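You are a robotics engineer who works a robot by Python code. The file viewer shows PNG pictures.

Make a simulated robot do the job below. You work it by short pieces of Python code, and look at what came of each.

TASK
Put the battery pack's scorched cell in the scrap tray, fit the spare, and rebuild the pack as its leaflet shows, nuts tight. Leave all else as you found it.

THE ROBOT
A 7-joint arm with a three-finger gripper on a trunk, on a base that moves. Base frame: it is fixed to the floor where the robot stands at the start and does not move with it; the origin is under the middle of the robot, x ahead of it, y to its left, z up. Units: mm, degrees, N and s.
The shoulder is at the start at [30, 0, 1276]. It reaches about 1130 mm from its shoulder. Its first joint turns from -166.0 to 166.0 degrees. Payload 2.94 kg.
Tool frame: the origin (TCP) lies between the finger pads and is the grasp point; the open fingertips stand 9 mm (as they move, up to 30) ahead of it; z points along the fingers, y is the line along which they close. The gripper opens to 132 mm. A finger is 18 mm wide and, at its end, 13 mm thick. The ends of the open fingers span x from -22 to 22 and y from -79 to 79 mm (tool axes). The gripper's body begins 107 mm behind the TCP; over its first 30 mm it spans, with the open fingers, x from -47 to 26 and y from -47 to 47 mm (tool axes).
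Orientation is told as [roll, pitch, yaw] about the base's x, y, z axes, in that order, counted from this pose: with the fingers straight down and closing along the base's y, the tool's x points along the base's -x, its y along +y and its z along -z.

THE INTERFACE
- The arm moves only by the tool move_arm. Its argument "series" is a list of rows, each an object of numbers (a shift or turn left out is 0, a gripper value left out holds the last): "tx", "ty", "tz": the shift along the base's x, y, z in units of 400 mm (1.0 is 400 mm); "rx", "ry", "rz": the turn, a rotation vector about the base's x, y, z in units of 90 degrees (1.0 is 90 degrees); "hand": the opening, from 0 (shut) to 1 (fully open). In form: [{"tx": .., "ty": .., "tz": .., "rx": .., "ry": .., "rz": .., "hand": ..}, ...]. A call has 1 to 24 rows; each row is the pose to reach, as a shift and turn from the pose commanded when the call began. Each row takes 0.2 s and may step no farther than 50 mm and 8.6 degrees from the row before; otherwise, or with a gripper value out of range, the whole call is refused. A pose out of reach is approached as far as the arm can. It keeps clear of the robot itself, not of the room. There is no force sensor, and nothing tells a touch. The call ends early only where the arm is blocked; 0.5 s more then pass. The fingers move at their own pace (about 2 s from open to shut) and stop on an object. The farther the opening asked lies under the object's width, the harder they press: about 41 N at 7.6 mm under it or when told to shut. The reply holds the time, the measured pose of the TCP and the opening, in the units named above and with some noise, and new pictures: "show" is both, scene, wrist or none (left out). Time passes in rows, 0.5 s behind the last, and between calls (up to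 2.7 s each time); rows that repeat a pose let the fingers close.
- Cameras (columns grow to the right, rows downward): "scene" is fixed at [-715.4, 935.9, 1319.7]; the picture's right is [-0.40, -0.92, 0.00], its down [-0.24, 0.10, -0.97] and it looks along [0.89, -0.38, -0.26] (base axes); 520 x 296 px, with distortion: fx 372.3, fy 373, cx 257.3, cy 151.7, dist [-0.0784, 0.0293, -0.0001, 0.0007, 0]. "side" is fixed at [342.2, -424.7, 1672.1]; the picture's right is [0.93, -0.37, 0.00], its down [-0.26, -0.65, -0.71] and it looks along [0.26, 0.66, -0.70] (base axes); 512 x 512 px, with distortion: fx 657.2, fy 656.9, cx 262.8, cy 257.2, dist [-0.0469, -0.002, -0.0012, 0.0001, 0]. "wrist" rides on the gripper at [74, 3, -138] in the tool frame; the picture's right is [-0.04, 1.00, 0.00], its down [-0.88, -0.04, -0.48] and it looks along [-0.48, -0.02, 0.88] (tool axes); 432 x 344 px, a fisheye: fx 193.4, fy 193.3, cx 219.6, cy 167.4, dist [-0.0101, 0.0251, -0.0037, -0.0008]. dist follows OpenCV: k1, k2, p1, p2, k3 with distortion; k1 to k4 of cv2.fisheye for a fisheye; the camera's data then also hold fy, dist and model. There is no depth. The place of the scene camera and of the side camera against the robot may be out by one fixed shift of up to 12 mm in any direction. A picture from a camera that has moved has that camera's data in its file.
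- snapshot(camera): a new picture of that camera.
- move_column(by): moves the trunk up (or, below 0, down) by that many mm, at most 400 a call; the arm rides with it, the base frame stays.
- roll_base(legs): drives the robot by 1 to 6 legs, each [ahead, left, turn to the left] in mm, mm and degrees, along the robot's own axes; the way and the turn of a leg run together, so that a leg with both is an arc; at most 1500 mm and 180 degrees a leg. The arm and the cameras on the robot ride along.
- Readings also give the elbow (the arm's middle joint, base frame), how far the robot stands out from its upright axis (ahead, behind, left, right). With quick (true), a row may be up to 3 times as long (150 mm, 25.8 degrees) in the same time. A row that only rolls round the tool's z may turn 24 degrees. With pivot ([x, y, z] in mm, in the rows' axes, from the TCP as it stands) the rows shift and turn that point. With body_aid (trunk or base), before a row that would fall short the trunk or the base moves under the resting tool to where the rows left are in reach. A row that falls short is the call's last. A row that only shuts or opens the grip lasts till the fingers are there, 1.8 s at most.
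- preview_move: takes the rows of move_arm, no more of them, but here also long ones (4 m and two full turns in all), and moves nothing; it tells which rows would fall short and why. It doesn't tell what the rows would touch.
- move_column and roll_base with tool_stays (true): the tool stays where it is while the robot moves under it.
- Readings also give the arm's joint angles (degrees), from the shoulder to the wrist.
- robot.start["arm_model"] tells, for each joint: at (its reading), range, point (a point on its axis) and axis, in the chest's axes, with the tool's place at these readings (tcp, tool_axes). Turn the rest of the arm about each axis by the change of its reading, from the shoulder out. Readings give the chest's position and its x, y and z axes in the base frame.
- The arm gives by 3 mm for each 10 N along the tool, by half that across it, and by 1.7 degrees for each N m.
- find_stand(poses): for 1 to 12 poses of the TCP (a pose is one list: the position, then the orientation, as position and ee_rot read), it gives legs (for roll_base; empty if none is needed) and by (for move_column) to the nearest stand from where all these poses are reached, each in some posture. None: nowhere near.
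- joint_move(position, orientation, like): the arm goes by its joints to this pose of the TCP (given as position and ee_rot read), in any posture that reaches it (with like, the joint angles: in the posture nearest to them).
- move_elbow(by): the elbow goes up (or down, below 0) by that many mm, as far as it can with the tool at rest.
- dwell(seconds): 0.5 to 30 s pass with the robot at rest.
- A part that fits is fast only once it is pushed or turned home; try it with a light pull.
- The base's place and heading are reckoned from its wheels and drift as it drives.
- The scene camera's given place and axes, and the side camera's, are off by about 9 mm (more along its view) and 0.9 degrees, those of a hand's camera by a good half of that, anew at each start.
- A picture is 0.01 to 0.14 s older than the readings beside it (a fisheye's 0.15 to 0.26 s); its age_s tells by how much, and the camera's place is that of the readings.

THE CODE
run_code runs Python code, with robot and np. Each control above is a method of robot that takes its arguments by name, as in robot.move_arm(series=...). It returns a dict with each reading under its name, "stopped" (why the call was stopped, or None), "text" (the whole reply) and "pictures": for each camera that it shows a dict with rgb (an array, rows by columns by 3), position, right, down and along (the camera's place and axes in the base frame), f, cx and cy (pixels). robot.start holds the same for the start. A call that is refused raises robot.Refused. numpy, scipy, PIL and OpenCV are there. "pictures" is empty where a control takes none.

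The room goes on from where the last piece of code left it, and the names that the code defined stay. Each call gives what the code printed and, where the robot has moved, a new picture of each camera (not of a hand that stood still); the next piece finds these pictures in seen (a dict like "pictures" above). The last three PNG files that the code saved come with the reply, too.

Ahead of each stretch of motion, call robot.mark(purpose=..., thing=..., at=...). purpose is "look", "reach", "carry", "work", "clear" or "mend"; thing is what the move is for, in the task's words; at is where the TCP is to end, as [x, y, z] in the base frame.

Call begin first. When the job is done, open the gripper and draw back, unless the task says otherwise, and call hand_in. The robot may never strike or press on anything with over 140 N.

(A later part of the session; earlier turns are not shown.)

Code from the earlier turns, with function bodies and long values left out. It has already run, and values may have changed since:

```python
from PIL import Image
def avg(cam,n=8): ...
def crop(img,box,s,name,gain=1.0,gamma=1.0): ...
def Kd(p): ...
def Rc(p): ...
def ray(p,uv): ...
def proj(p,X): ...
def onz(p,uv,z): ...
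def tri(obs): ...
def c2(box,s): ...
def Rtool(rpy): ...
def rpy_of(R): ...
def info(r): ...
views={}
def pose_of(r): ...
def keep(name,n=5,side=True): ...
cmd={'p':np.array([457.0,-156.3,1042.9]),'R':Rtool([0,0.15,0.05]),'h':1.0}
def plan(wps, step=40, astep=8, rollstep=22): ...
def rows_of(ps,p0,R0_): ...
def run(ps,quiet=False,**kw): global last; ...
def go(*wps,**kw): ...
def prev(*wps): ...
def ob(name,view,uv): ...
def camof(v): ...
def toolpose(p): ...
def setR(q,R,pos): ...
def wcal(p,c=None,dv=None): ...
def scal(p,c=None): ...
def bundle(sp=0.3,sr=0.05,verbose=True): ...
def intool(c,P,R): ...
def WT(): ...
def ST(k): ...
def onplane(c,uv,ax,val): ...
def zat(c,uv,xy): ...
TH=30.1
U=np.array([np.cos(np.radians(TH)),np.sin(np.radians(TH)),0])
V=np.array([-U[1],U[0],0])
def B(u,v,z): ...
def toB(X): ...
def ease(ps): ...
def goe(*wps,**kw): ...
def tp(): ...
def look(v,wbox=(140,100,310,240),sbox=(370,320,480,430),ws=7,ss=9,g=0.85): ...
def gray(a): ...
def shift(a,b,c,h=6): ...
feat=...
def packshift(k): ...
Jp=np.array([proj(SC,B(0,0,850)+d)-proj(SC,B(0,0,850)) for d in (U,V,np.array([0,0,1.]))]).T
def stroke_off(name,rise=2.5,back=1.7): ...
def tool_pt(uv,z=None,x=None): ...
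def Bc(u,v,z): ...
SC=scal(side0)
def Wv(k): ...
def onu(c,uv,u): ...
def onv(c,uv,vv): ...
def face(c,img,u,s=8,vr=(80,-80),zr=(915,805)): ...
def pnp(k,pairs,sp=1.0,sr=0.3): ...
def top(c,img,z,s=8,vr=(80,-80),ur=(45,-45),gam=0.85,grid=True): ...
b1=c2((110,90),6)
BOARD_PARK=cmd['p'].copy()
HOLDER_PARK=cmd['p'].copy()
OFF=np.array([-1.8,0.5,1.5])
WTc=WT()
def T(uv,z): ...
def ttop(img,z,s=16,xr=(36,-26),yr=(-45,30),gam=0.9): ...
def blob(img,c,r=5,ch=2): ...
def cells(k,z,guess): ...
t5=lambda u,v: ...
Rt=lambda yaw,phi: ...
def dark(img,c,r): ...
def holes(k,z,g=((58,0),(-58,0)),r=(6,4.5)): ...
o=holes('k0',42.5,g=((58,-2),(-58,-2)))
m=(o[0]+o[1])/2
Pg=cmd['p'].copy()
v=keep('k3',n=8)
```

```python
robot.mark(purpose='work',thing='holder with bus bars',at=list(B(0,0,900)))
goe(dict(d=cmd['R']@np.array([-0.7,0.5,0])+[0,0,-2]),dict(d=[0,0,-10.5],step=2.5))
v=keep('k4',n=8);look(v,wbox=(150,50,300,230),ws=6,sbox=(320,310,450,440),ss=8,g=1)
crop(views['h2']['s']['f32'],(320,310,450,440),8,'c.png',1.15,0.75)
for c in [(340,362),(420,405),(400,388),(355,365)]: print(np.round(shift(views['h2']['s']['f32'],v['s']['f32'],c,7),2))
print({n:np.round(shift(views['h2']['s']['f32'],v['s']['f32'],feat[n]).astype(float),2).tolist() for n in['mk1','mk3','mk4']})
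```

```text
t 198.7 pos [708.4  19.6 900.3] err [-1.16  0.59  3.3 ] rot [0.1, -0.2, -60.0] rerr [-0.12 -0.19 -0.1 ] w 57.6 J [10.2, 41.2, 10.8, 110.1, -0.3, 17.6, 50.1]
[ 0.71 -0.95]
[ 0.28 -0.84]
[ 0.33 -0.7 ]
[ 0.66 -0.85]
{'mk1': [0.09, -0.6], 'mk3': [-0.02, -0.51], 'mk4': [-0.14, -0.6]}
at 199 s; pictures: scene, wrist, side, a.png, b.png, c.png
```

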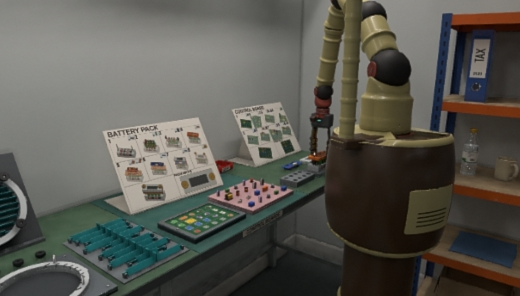

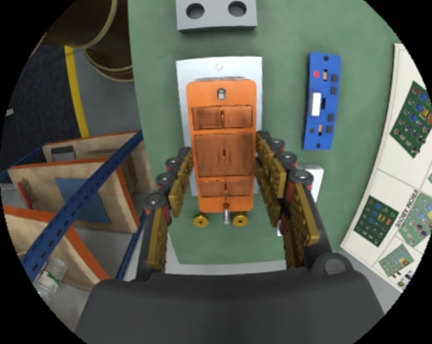

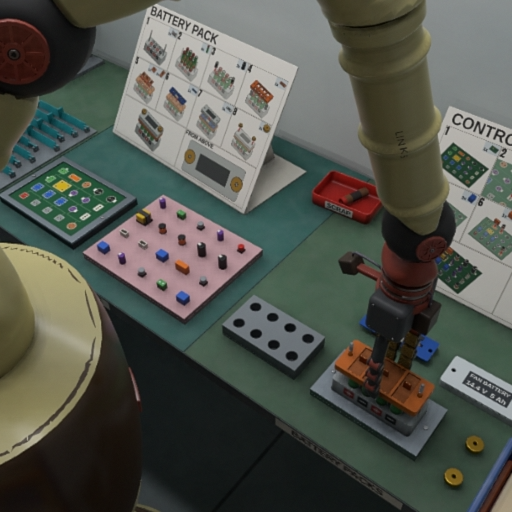

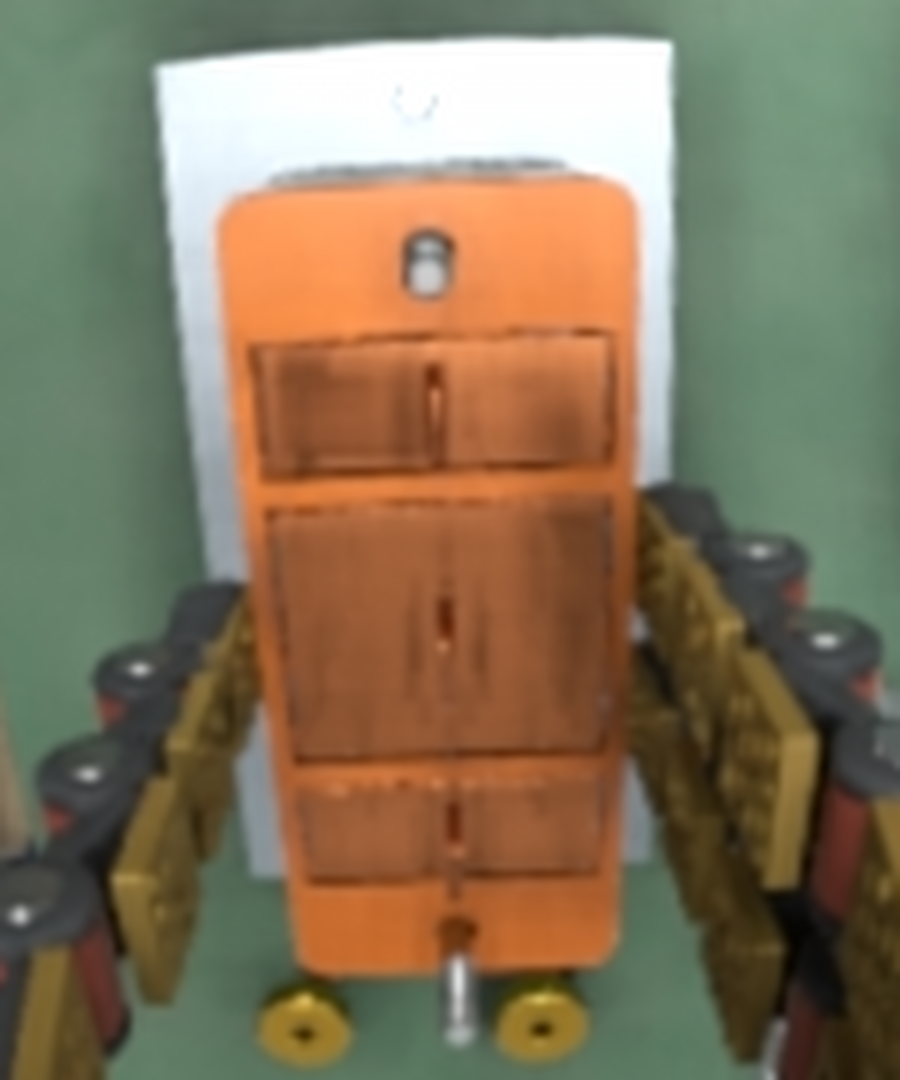

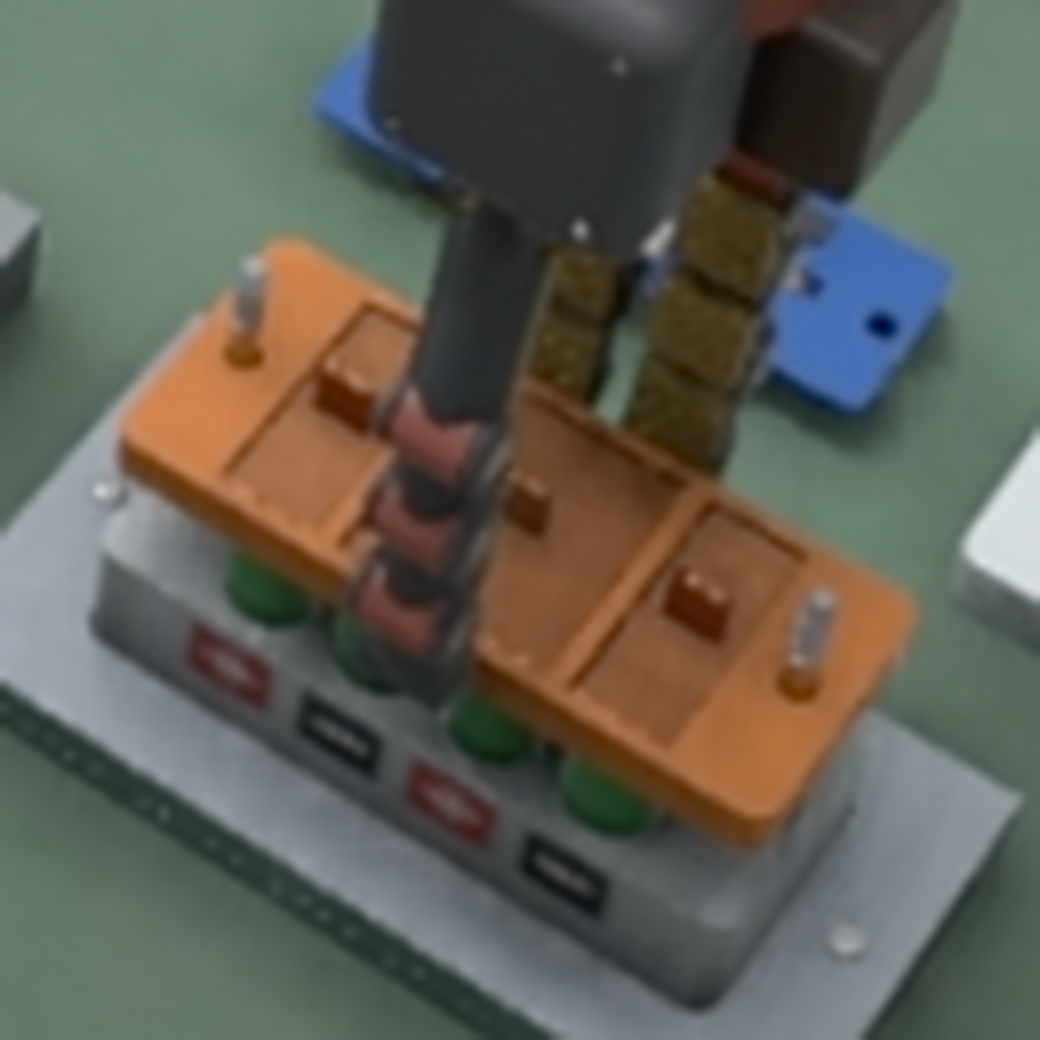

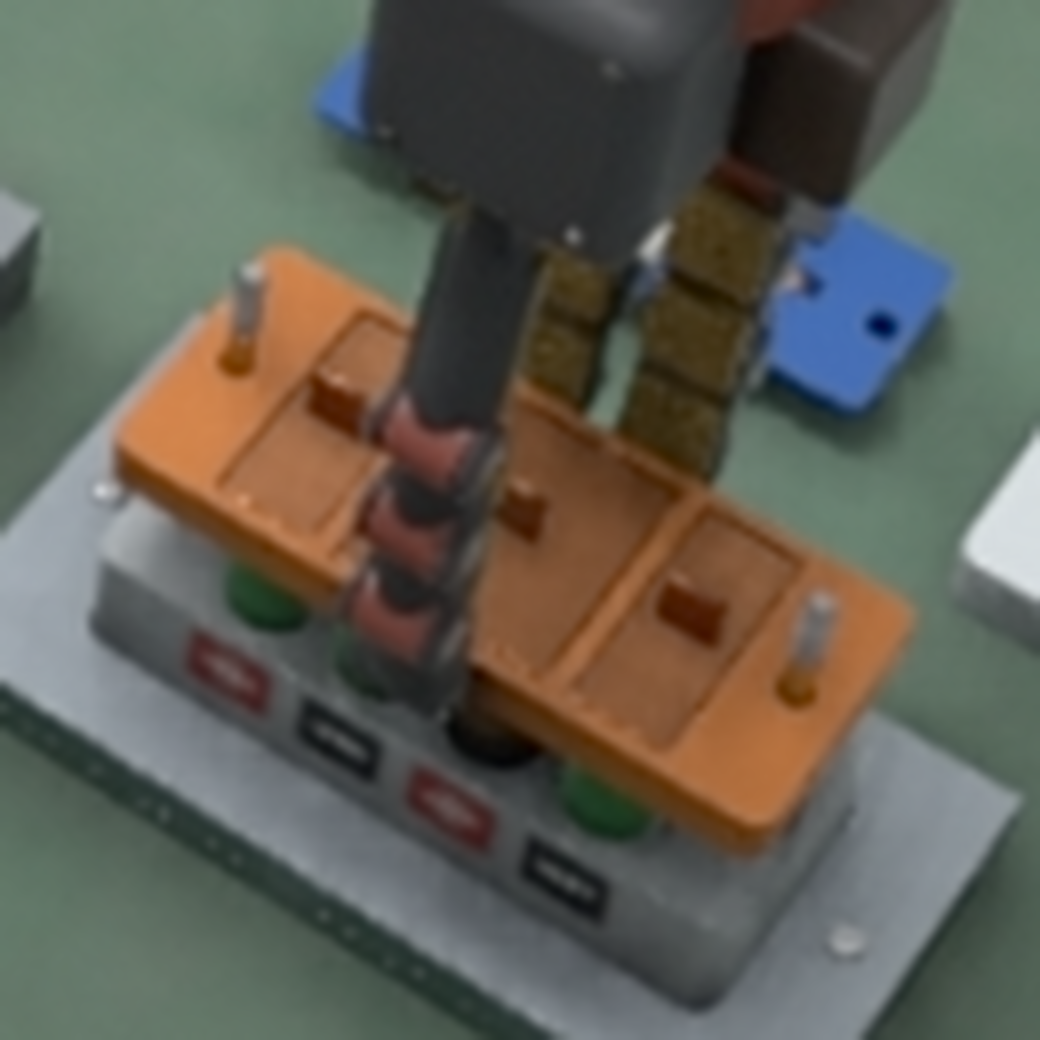

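```python
for k in('h2','k4'):
    im=views[k]['w']['f32'];g=im[...,2]
    col=g[200:232,225:229].mean(1);print(k,col.round().astype(int).tolist())
go(dict(d=[0,0,-1.5]),quiet=True)
robot.mark(purpose='clear',thing='holder with bus bars',at=list(B(0,0,950)))
go(dict(d=[0,0,1.5],w=70),dict(n=1),quiet=True)
robot.mark(purpose='reach',thing='board',at=list(BOARD_PARK+OFF))
run(ease(plan([dict(d=[0,0,20],step=20),dict(d=[0,0,32],step=32),dict(p=Bc(85,30,955),dyaw=65,astep=20,w=34),dict(p=BOARD_PARK+[0,0,60],yaw=TH,astep=20),dict(p=BOARD_PARK+[0,0,12],step=25)])),quick=True)
v=keep('m0',n=8);look(v,wbox=(110,0,340,230),ws=5,sbox=(320,290,450,440),ss=7,g=1)
```

```text
h2 [41, 44, 46, 48, 51, 58, 61, 63, 67, 88, 130, 139, 134, 128, 122, 122, 134, 148, 156, 155, 143, 126, 140, 137, 111, 92, 88, 89, 89, 88, 90, 90]
k4 [42, 42, 33, 18, 10, 11, 18, 24, 46, 87, 126, 144, 151, 152, 150, 142, 133, 135, 137, 130, 126, 142, 152, 135, 107, 92, 89, 90, 89, 88, 89, 90]
t 203.2 pos [779.9 108.2 862.7] err [-2.64  0.91  3.9 ] rot [-0.1, -0.1, 30.3] rerr [-0.04 -0.14  0.2 ] w 34.1 J [0.4, 49.8, 9.7, 98.5, -0.1, 21.6, -30.5]
at 203 s; pictures: scene, wrist, side, a.png, b.png
```

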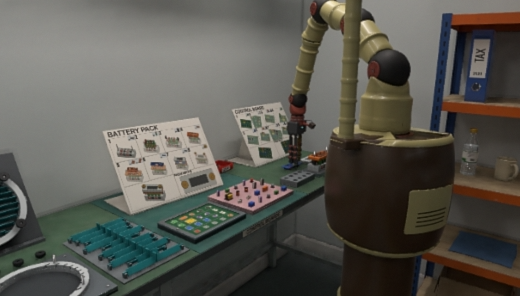

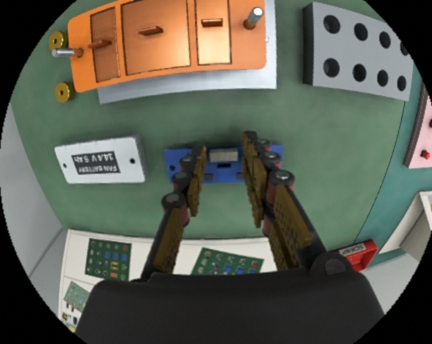

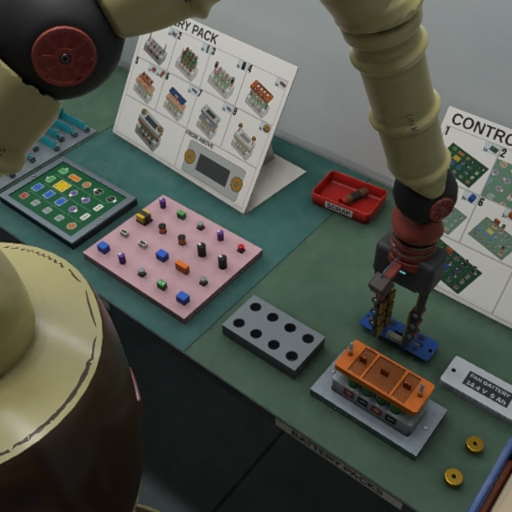

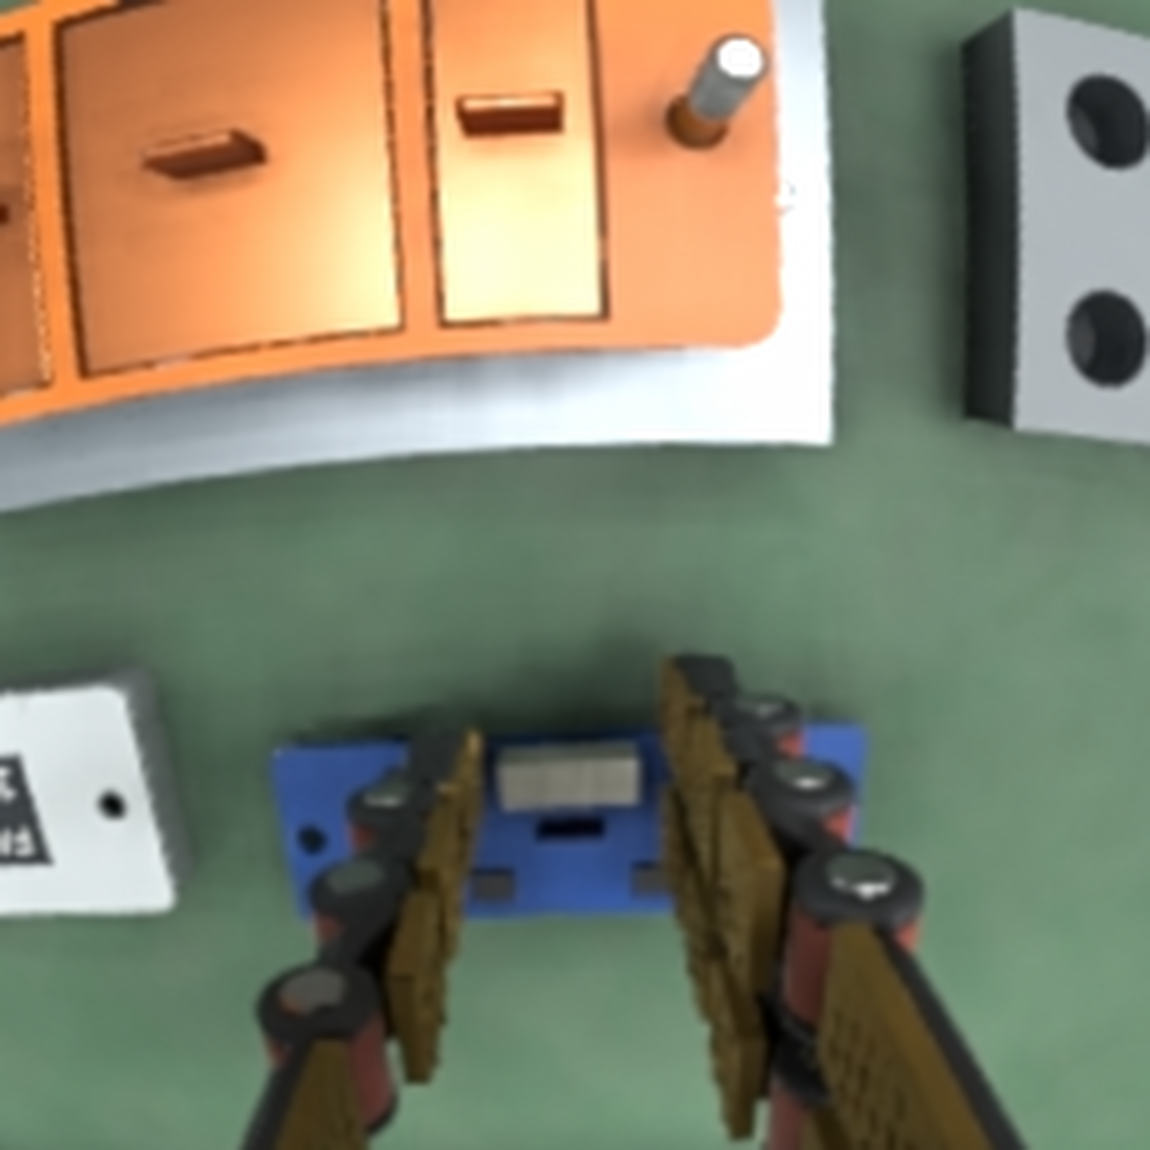

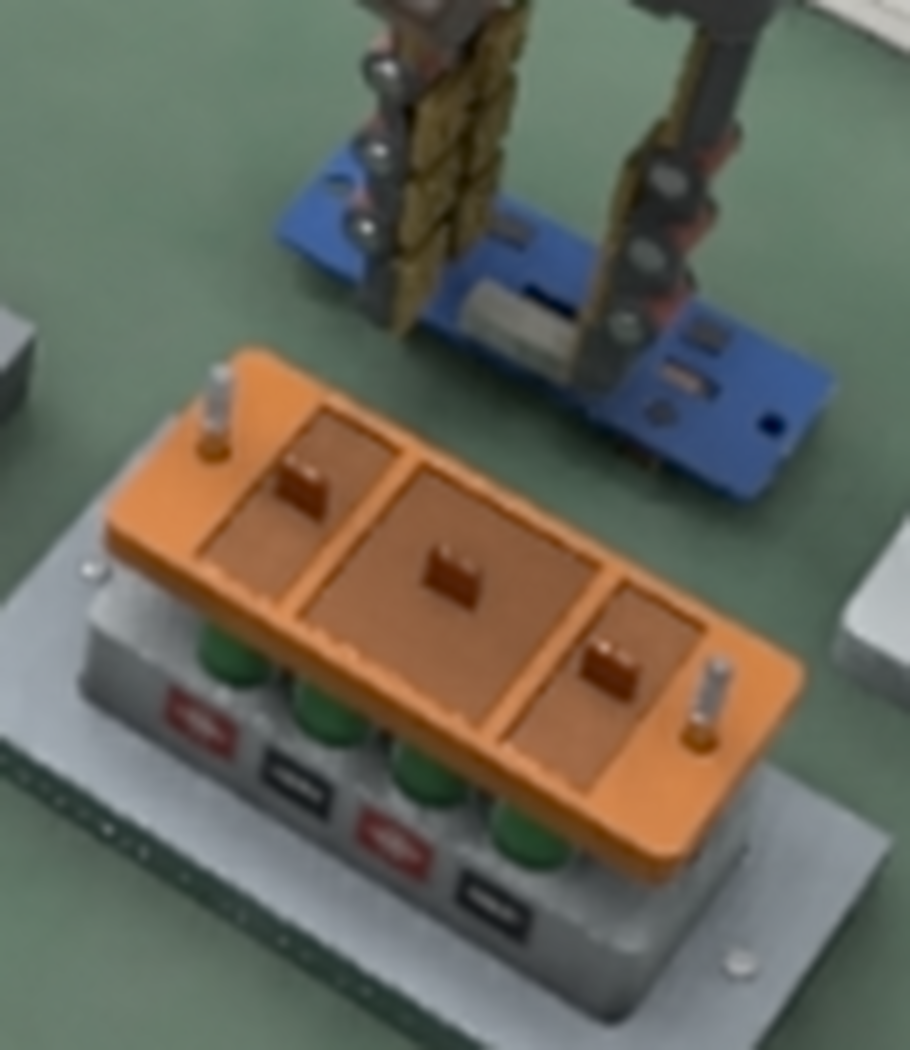

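```python
mw=c2((110,0),5)
def Lz(a,b,L):
    from scipy.optimize import brentq
    z=brentq(lambda z:np.linalg.norm(T(a,z)-T(b,z))-L,0,200);A,Bq=T(a,z),T(b,z);return z,(A+Bq)/2,np.degrees(np.arctan2(*(Bq-A)))
print('b4',Lz(b1(309,392),b1(1063,356),126));print('b1',Lz(b1(331,369),b1(1046,342),126));print('m0',Lz(mw(275,748),mw(866,727),126))
z4,m4,a4=Lz(b1(309,392),b1(1063,356),126);z0,m0,a0=Lz(mw(275,748),mw(866,727),126)
d=cmd['R']@np.array([m0[0]-m4[0],m0[1]-m4[1],0]);dz=z0-z4;print(d,dz)
```

```text
b4 (31.53590118540089, array([0.66, 0.23]), np.float64(0.3831393019196531))
b1 (42.974279799765995, array([-0.9 ,  0.95]), np.float64(-0.23532284396645983))
m0 (45.36274340980529, array([0.12, 0.34]), np.float64(-0.3888536624289155))
[ 0.41  0.37 -0.  ] 13.826842224404402
at 203 s; pictures: none, as the robot has not moved
```

```python
go(dict(d=[0.4,0.2,-13.4],step=5),dict(w=21),dict(n=1))
robot.mark(purpose='carry',thing='board',at=list(B(-21,-1,913)))
Pg=cmd['p'].copy()
goe(dict(p=Pg+[0,0,18],step=9),dict(p=Bc(104,37,920),step=30),dict(p=Bc(75,28,955),step=30),dict(p=Bc(0,5,956),step=38),dict(p=Bc(-20.2,-1.2,952),step=12),dict(p=Bc(-20.2,-1.2,945)))
v=keep('m1',n=8);look(v,wbox=(110,90,340,260),ws=6,sbox=(320,310,450,440),ss=8,g=1)
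crop(views['b4']['s']['f32'],(320,310,450,440),8,'c.png',1.15,0.75)
```

```text
t 205.3 pos [781.  109.3 847. ] err [-1.94  1.81  1.6 ] rot [-0.1, 0.0, 30.3] rerr [-0.09 -0.05  0.2 ] w 27.9 J [0.3, 51.3, 10.1, 97.2, -0.2, 21.0, -30.3]
t 208.5 pos [689.6   8.  945.3] err [-1.73 -0.79  1.8 ] rot [-0.2, 0.1, 30.2] rerr [-0.22 -0.01  0.1 ] w 27.9 J [11.8, 35.6, 9.2, 115.0, -0.3, 19.9, -41.6]
at 208 s; pictures: scene, wrist, side, a.png, b.png, c.png
```

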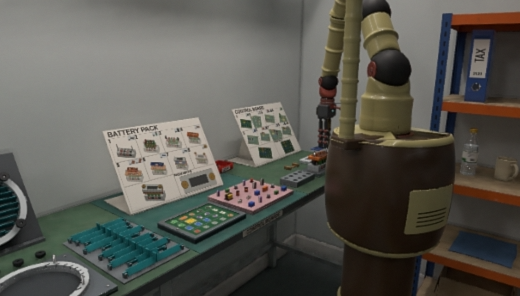

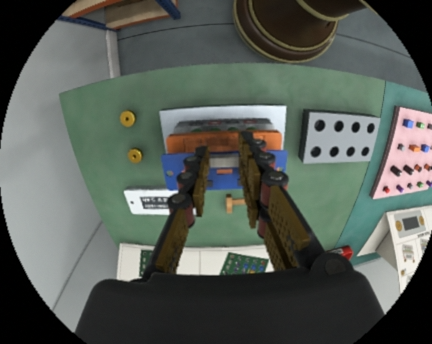

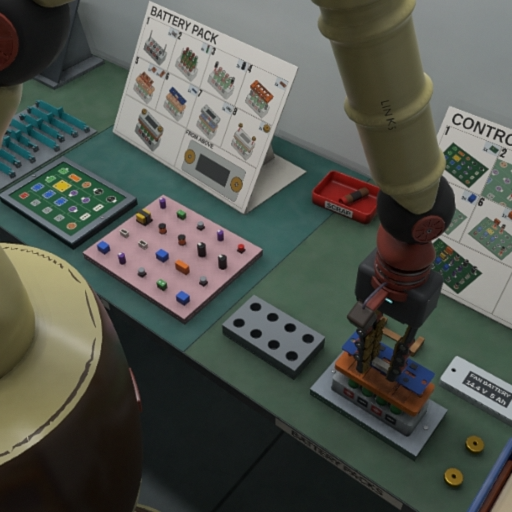

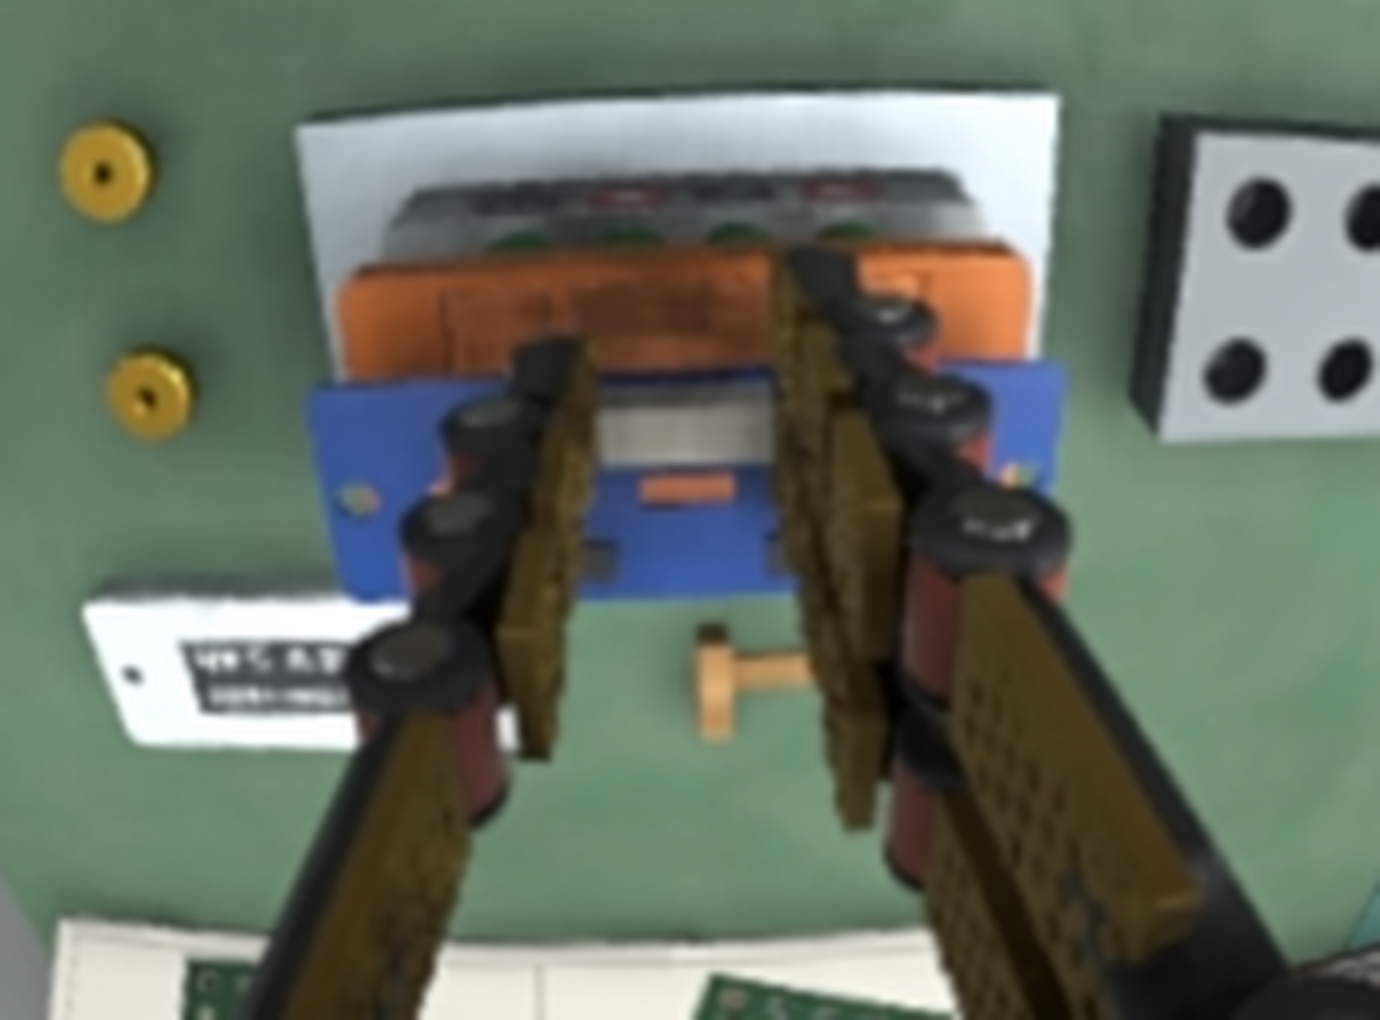

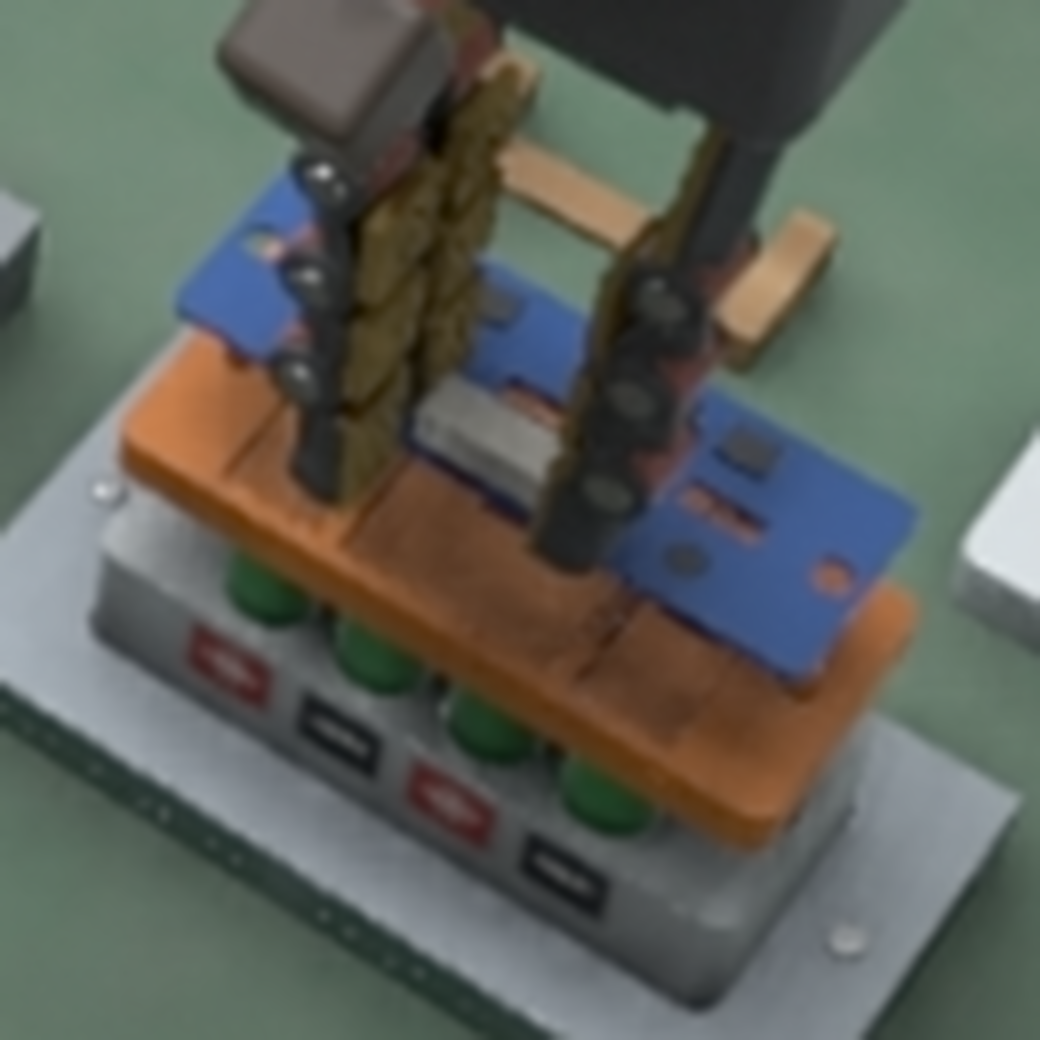

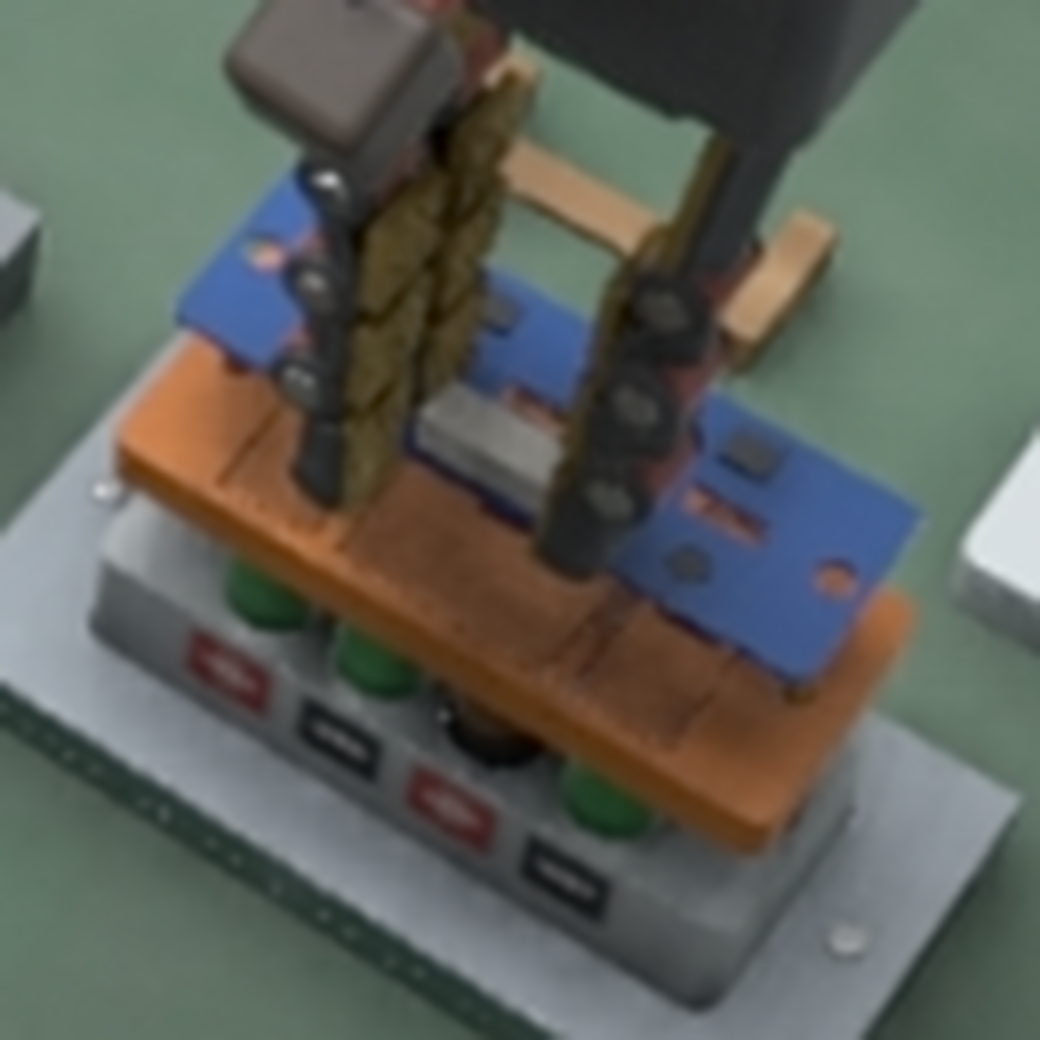

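```python
goe(dict(d=-V*0.4+[0,0,-5]),dict(n=1))
v=keep('m2',n=10)
im=v['w']['f32']
Image.fromarray(np.hstack([ttop(im,32.5,s=20,xr=(-8,-34),yr=(-70,-44),gam=0.7),ttop(im,32.5,s=20,xr=(-8,-34),yr=(44,70),gam=0.7)])).save('a.png')
Image.fromarray(np.hstack([top(SC,v['s']['f32'],908,s=20,vr=(70,44),ur=(13,-13)),top(SC,v['s']['f32'],908,s=20,vr=(-46,-72),ur=(13,-13))])).save('b.png')
Image.fromarray(np.hstack([top(SC,views['k0']['s']['f32'],905.7,s=20,vr=(70,44),ur=(13,-13)),top(SC,views['k0']['s']['f32'],905.7,s=20,vr=(-46,-72),ur=(13,-13))])).save('c.png')
```

```text
t 209.3 pos [691.5   8.9 940.1] err [-0.03  0.46  1.6 ] rot [-0.2, 0.1, 30.2] rerr [-0.22 -0.01  0.1 ] w 27.9 J [11.8, 36.1, 9.5, 114.6, -0.2, 19.5, -41.7]
at 209 s; pictures: scene, wrist, side, a.png, b.png, c.png
```

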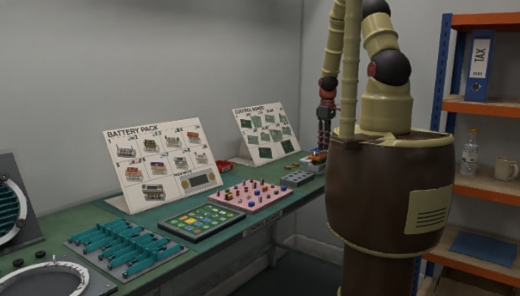

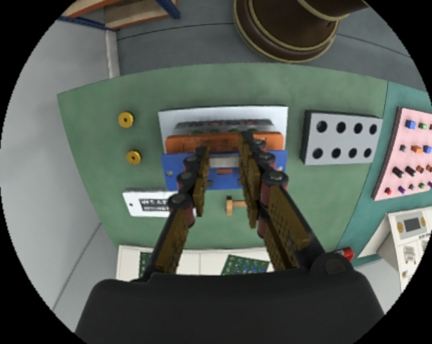

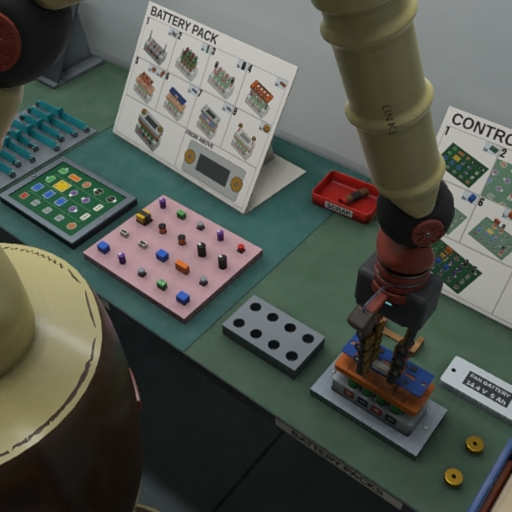

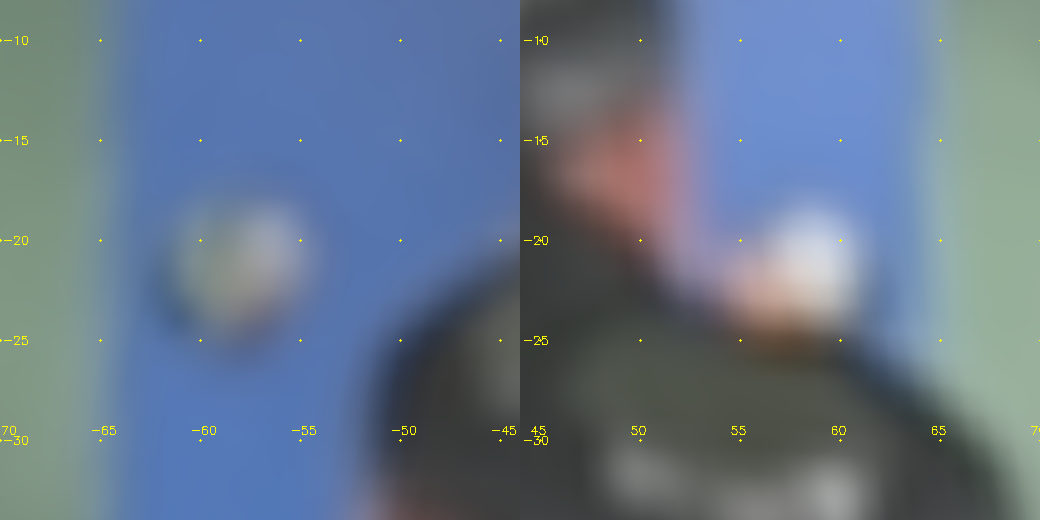

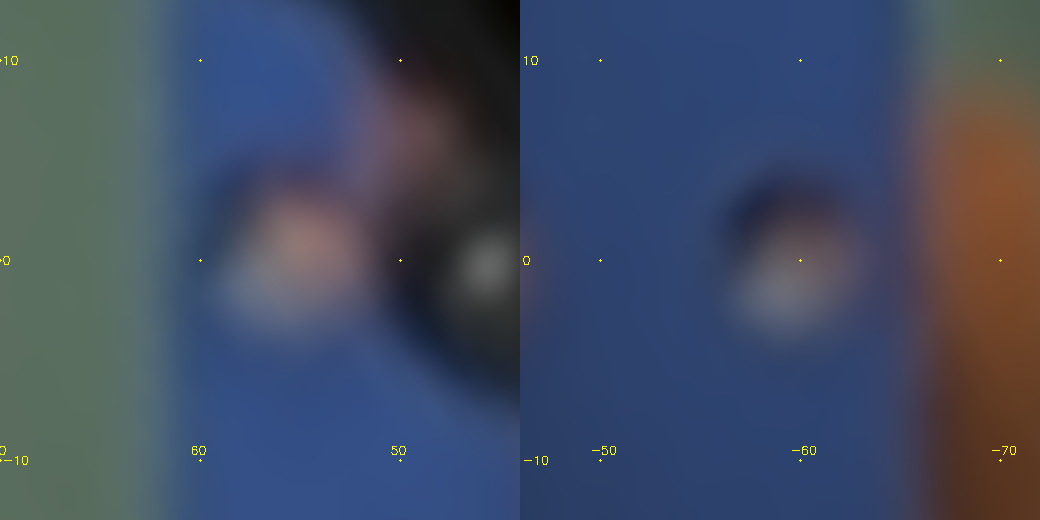

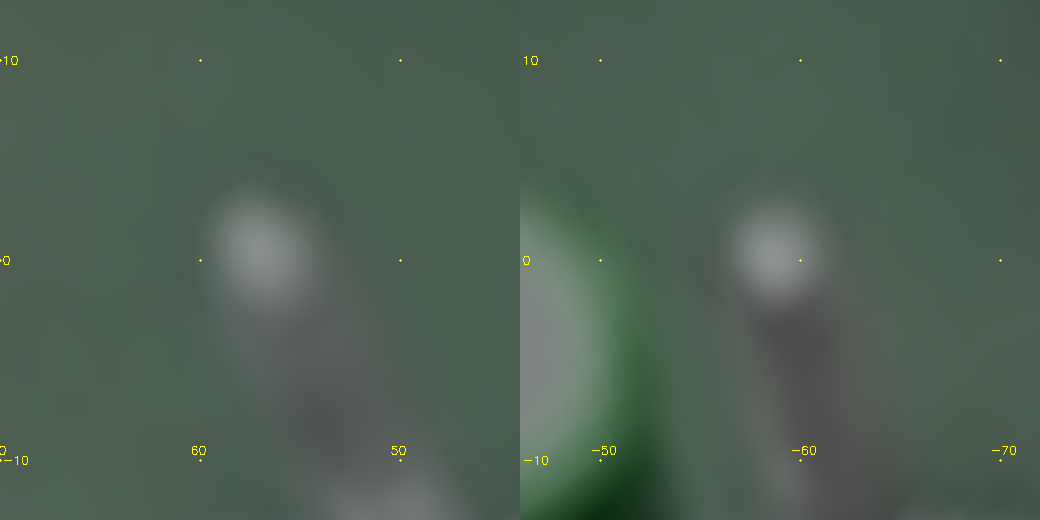

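```python
go(dict(d=V*1.4-U*0.3),dict(n=2))
v=keep('m3',n=10);im=v['w']['f32']
Image.fromarray(np.hstack([ttop(im,32.5,s=20,xr=(-8,-34),yr=(-70,-44),gam=0.7),ttop(im,32.5,s=20,xr=(-8,-34),yr=(44,70),gam=0.7)])).save('a.png')
Image.fromarray(np.hstack([top(SC,v['s']['f32'],908,s=20,vr=(70,44),ur=(13,-13)),top(SC,v['s']['f32'],908,s=20,vr=(-46,-72),ur=(13,-13))])).save('b.png')
print(Jp,np.round(shift(views['m2']['s']['f32'],v['s']['f32'],(413,372),9),2))
```

```text
t 210.0 pos [688.2   8.7 940. ] err [-2.37 -0.8   1.5 ] rot [-0.2, 0.1, 30.2] rerr [-0.22 -0.01  0.1 ] w 27.9 J [11.7, 36.0, 9.5, 114.8, -0.2, 19.4, -41.6]
[[ 0.35 -0.58  0.09]
 [-0.45 -0.35 -0.39]] [-0.9  -0.44]
at 210 s; pictures: scene, wrist, side, a.png, b.png
```

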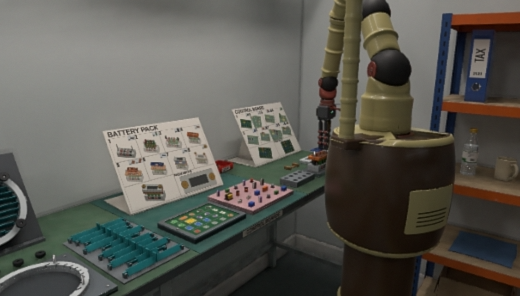

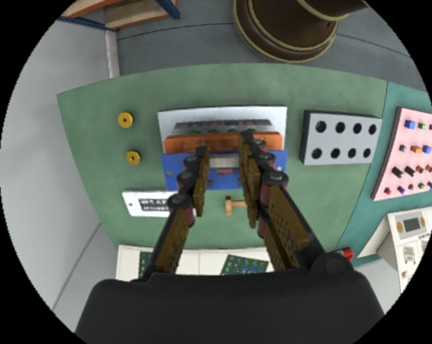

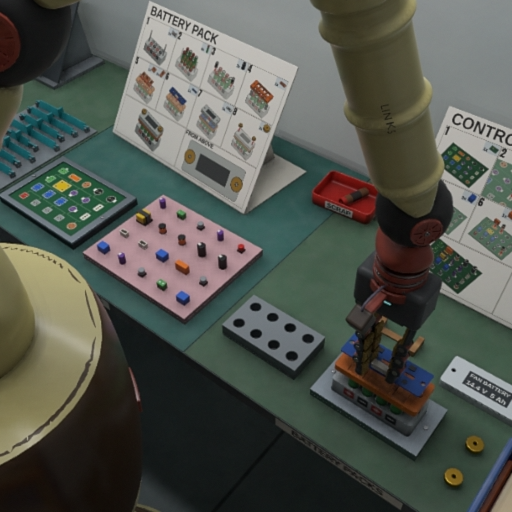

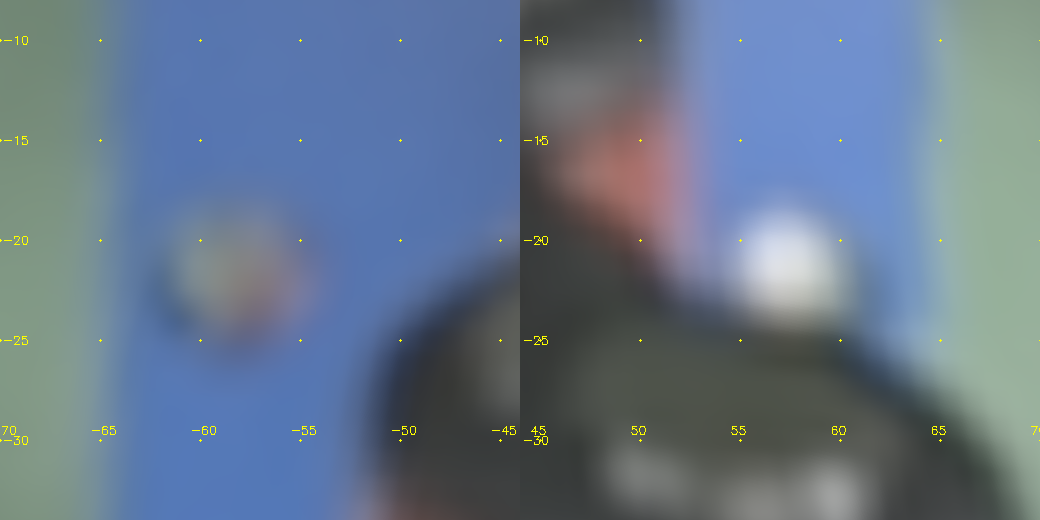

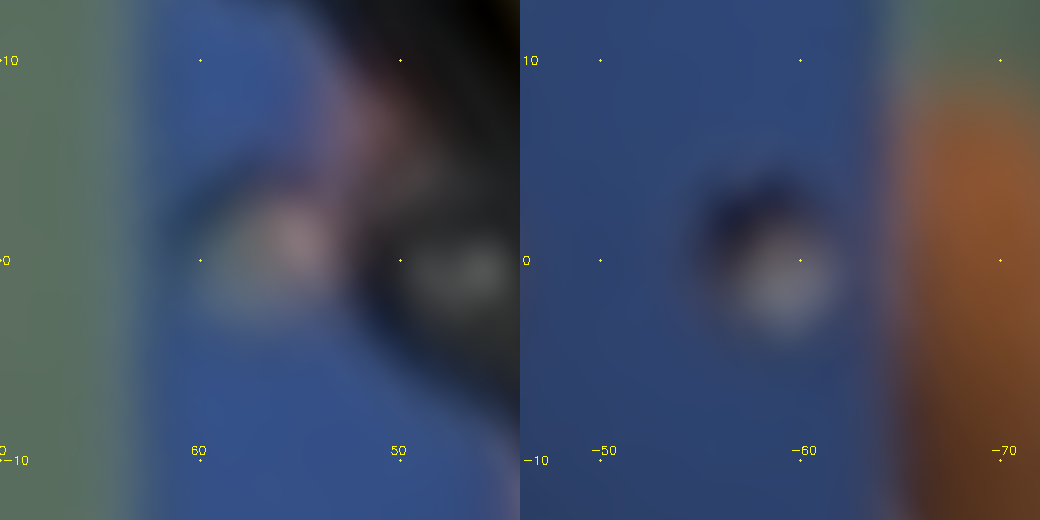

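```python
robot.mark(purpose='work',thing='board',at=list(B(-21,-1,913)))
goe(dict(d=[0,0,-5],step=1.7),dict(d=[0,0,-12],step=4))
v=keep('m4',n=8);look(v,wbox=(140,120,310,210),ws=8,sbox=(320,320,450,440),ss=8,g=1)
```

```text
t 211.7 pos [689.1  10.8 922.8] err [-1.47  1.3   1.3 ] rot [-0.2, 0.1, 30.2] rerr [-0.22 -0.01  0.1 ] w 27.9 J [11.7, 37.7, 10.4, 113.9, -0.3, 17.7, -41.6]
at 212 s; pictures: scene, wrist, side, a.png, b.png
```

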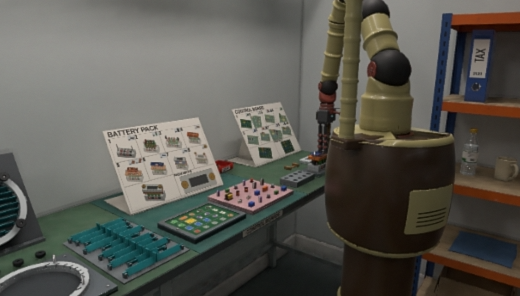

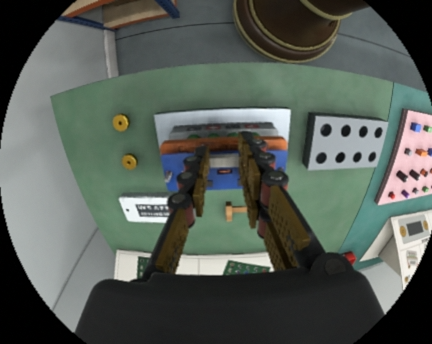

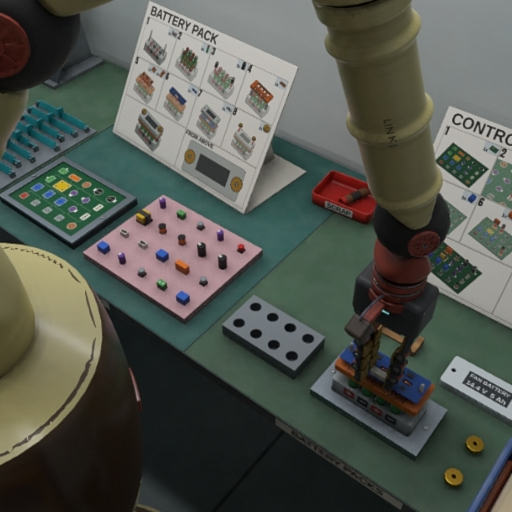

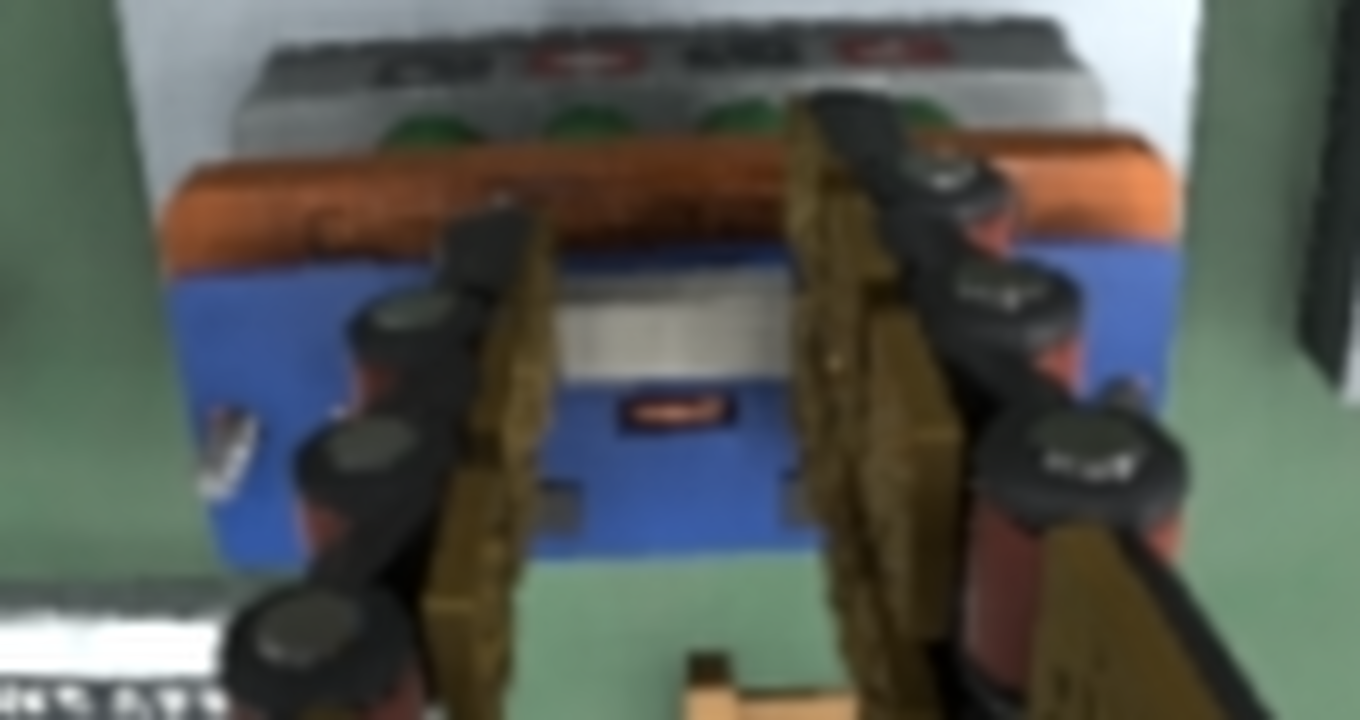

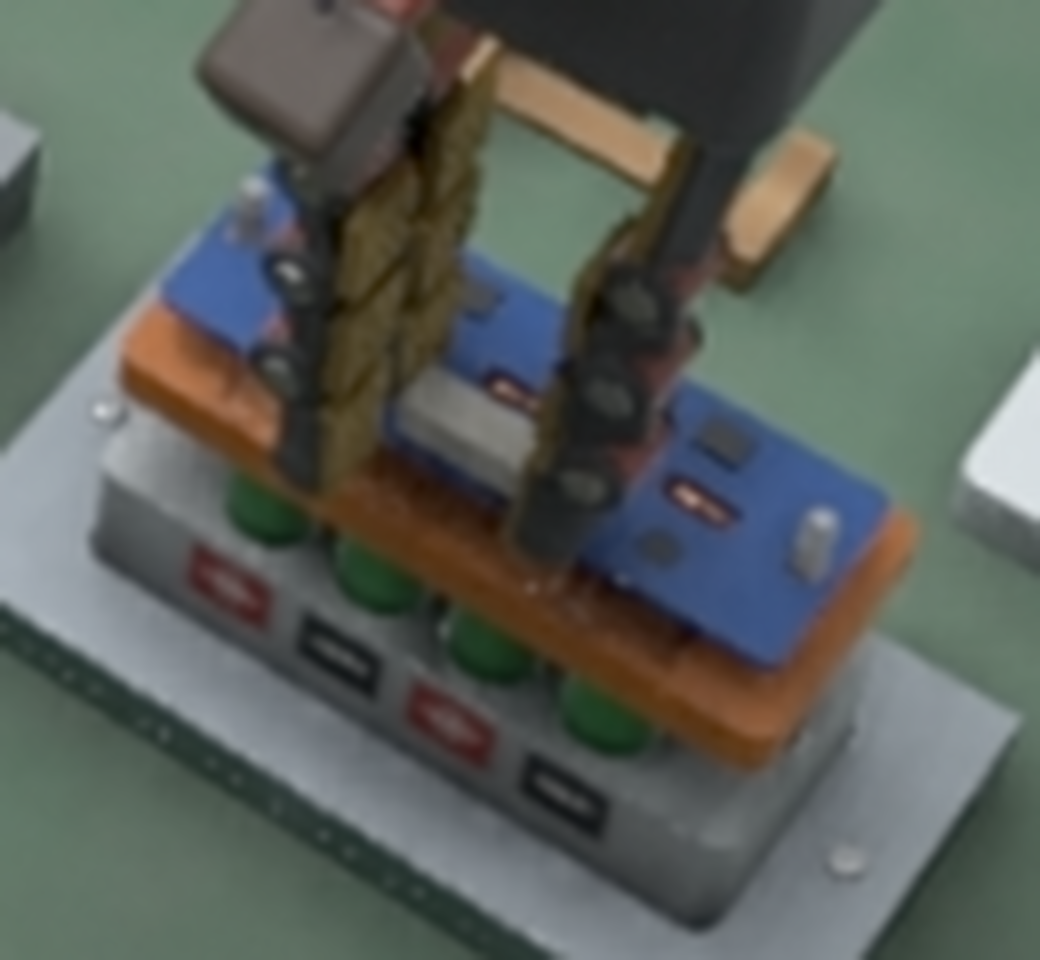

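```python
goe(dict(d=[0,0,-10.8],step=3))
v=keep('m5',n=4)
robot.mark(purpose='clear',thing='board',at=list(B(-21,-1,950)))
go(dict(w=33),dict(n=1),quiet=True)
robot.mark(purpose='reach',thing='cover',at=list(B(120,-125,832)))
run(ease(plan([dict(d=[0,0,15],step=15),dict(d=[0,0,28],step=28),dict(p=Bc(30,-45,962),dyaw=-35,astep=20,w=72),dict(p=Bc(105,-112,935),dyaw=-45,astep=20),dict(p=Bc(120,-125,890),yaw=TH-90,astep=20),dict(p=Bc(120,-125,858),step=17)])),quick=True)
v=keep('m6',n=8);look(v,wbox=(150,50,300,230),ws=6,sbox=(320,320,450,440),ss=8,g=1)
for c in [(340,362),(357,367),(400,374),(402,393),(415,405)]: print(np.round(shift(views['b0']['s']['f32'],v['s']['f32'],c,5),2))
```

```text
t 213.0 pos [688.9  10.9 912.9] err [-1.67  1.4   2.2 ] rot [-0.2, 0.1, 30.2] rerr [-0.22 -0.01  0.1 ] w 27.9 J [11.7, 38.7, 10.8, 113.2, -0.2, 16.9, -41.7]
t 216.8 pos [873.8 -27.  857.6] err [-0.91  1.01  1.1 ] rot [0.3, 0.0, -60.0] rerr [ 0.15 -0.26 -0.1 ] w 71.5 J [11.8, 60.1, 5.2, 79.8, 0.4, 34.6, 47.9]
[ 0.4  -0.48]
[ 0.31 -0.29]
[0.23 0.  ]
[-0.   -0.13]
[ 0.24 -0.08]
at 217 s; pictures: scene, wrist, side, a.png, b.png
```

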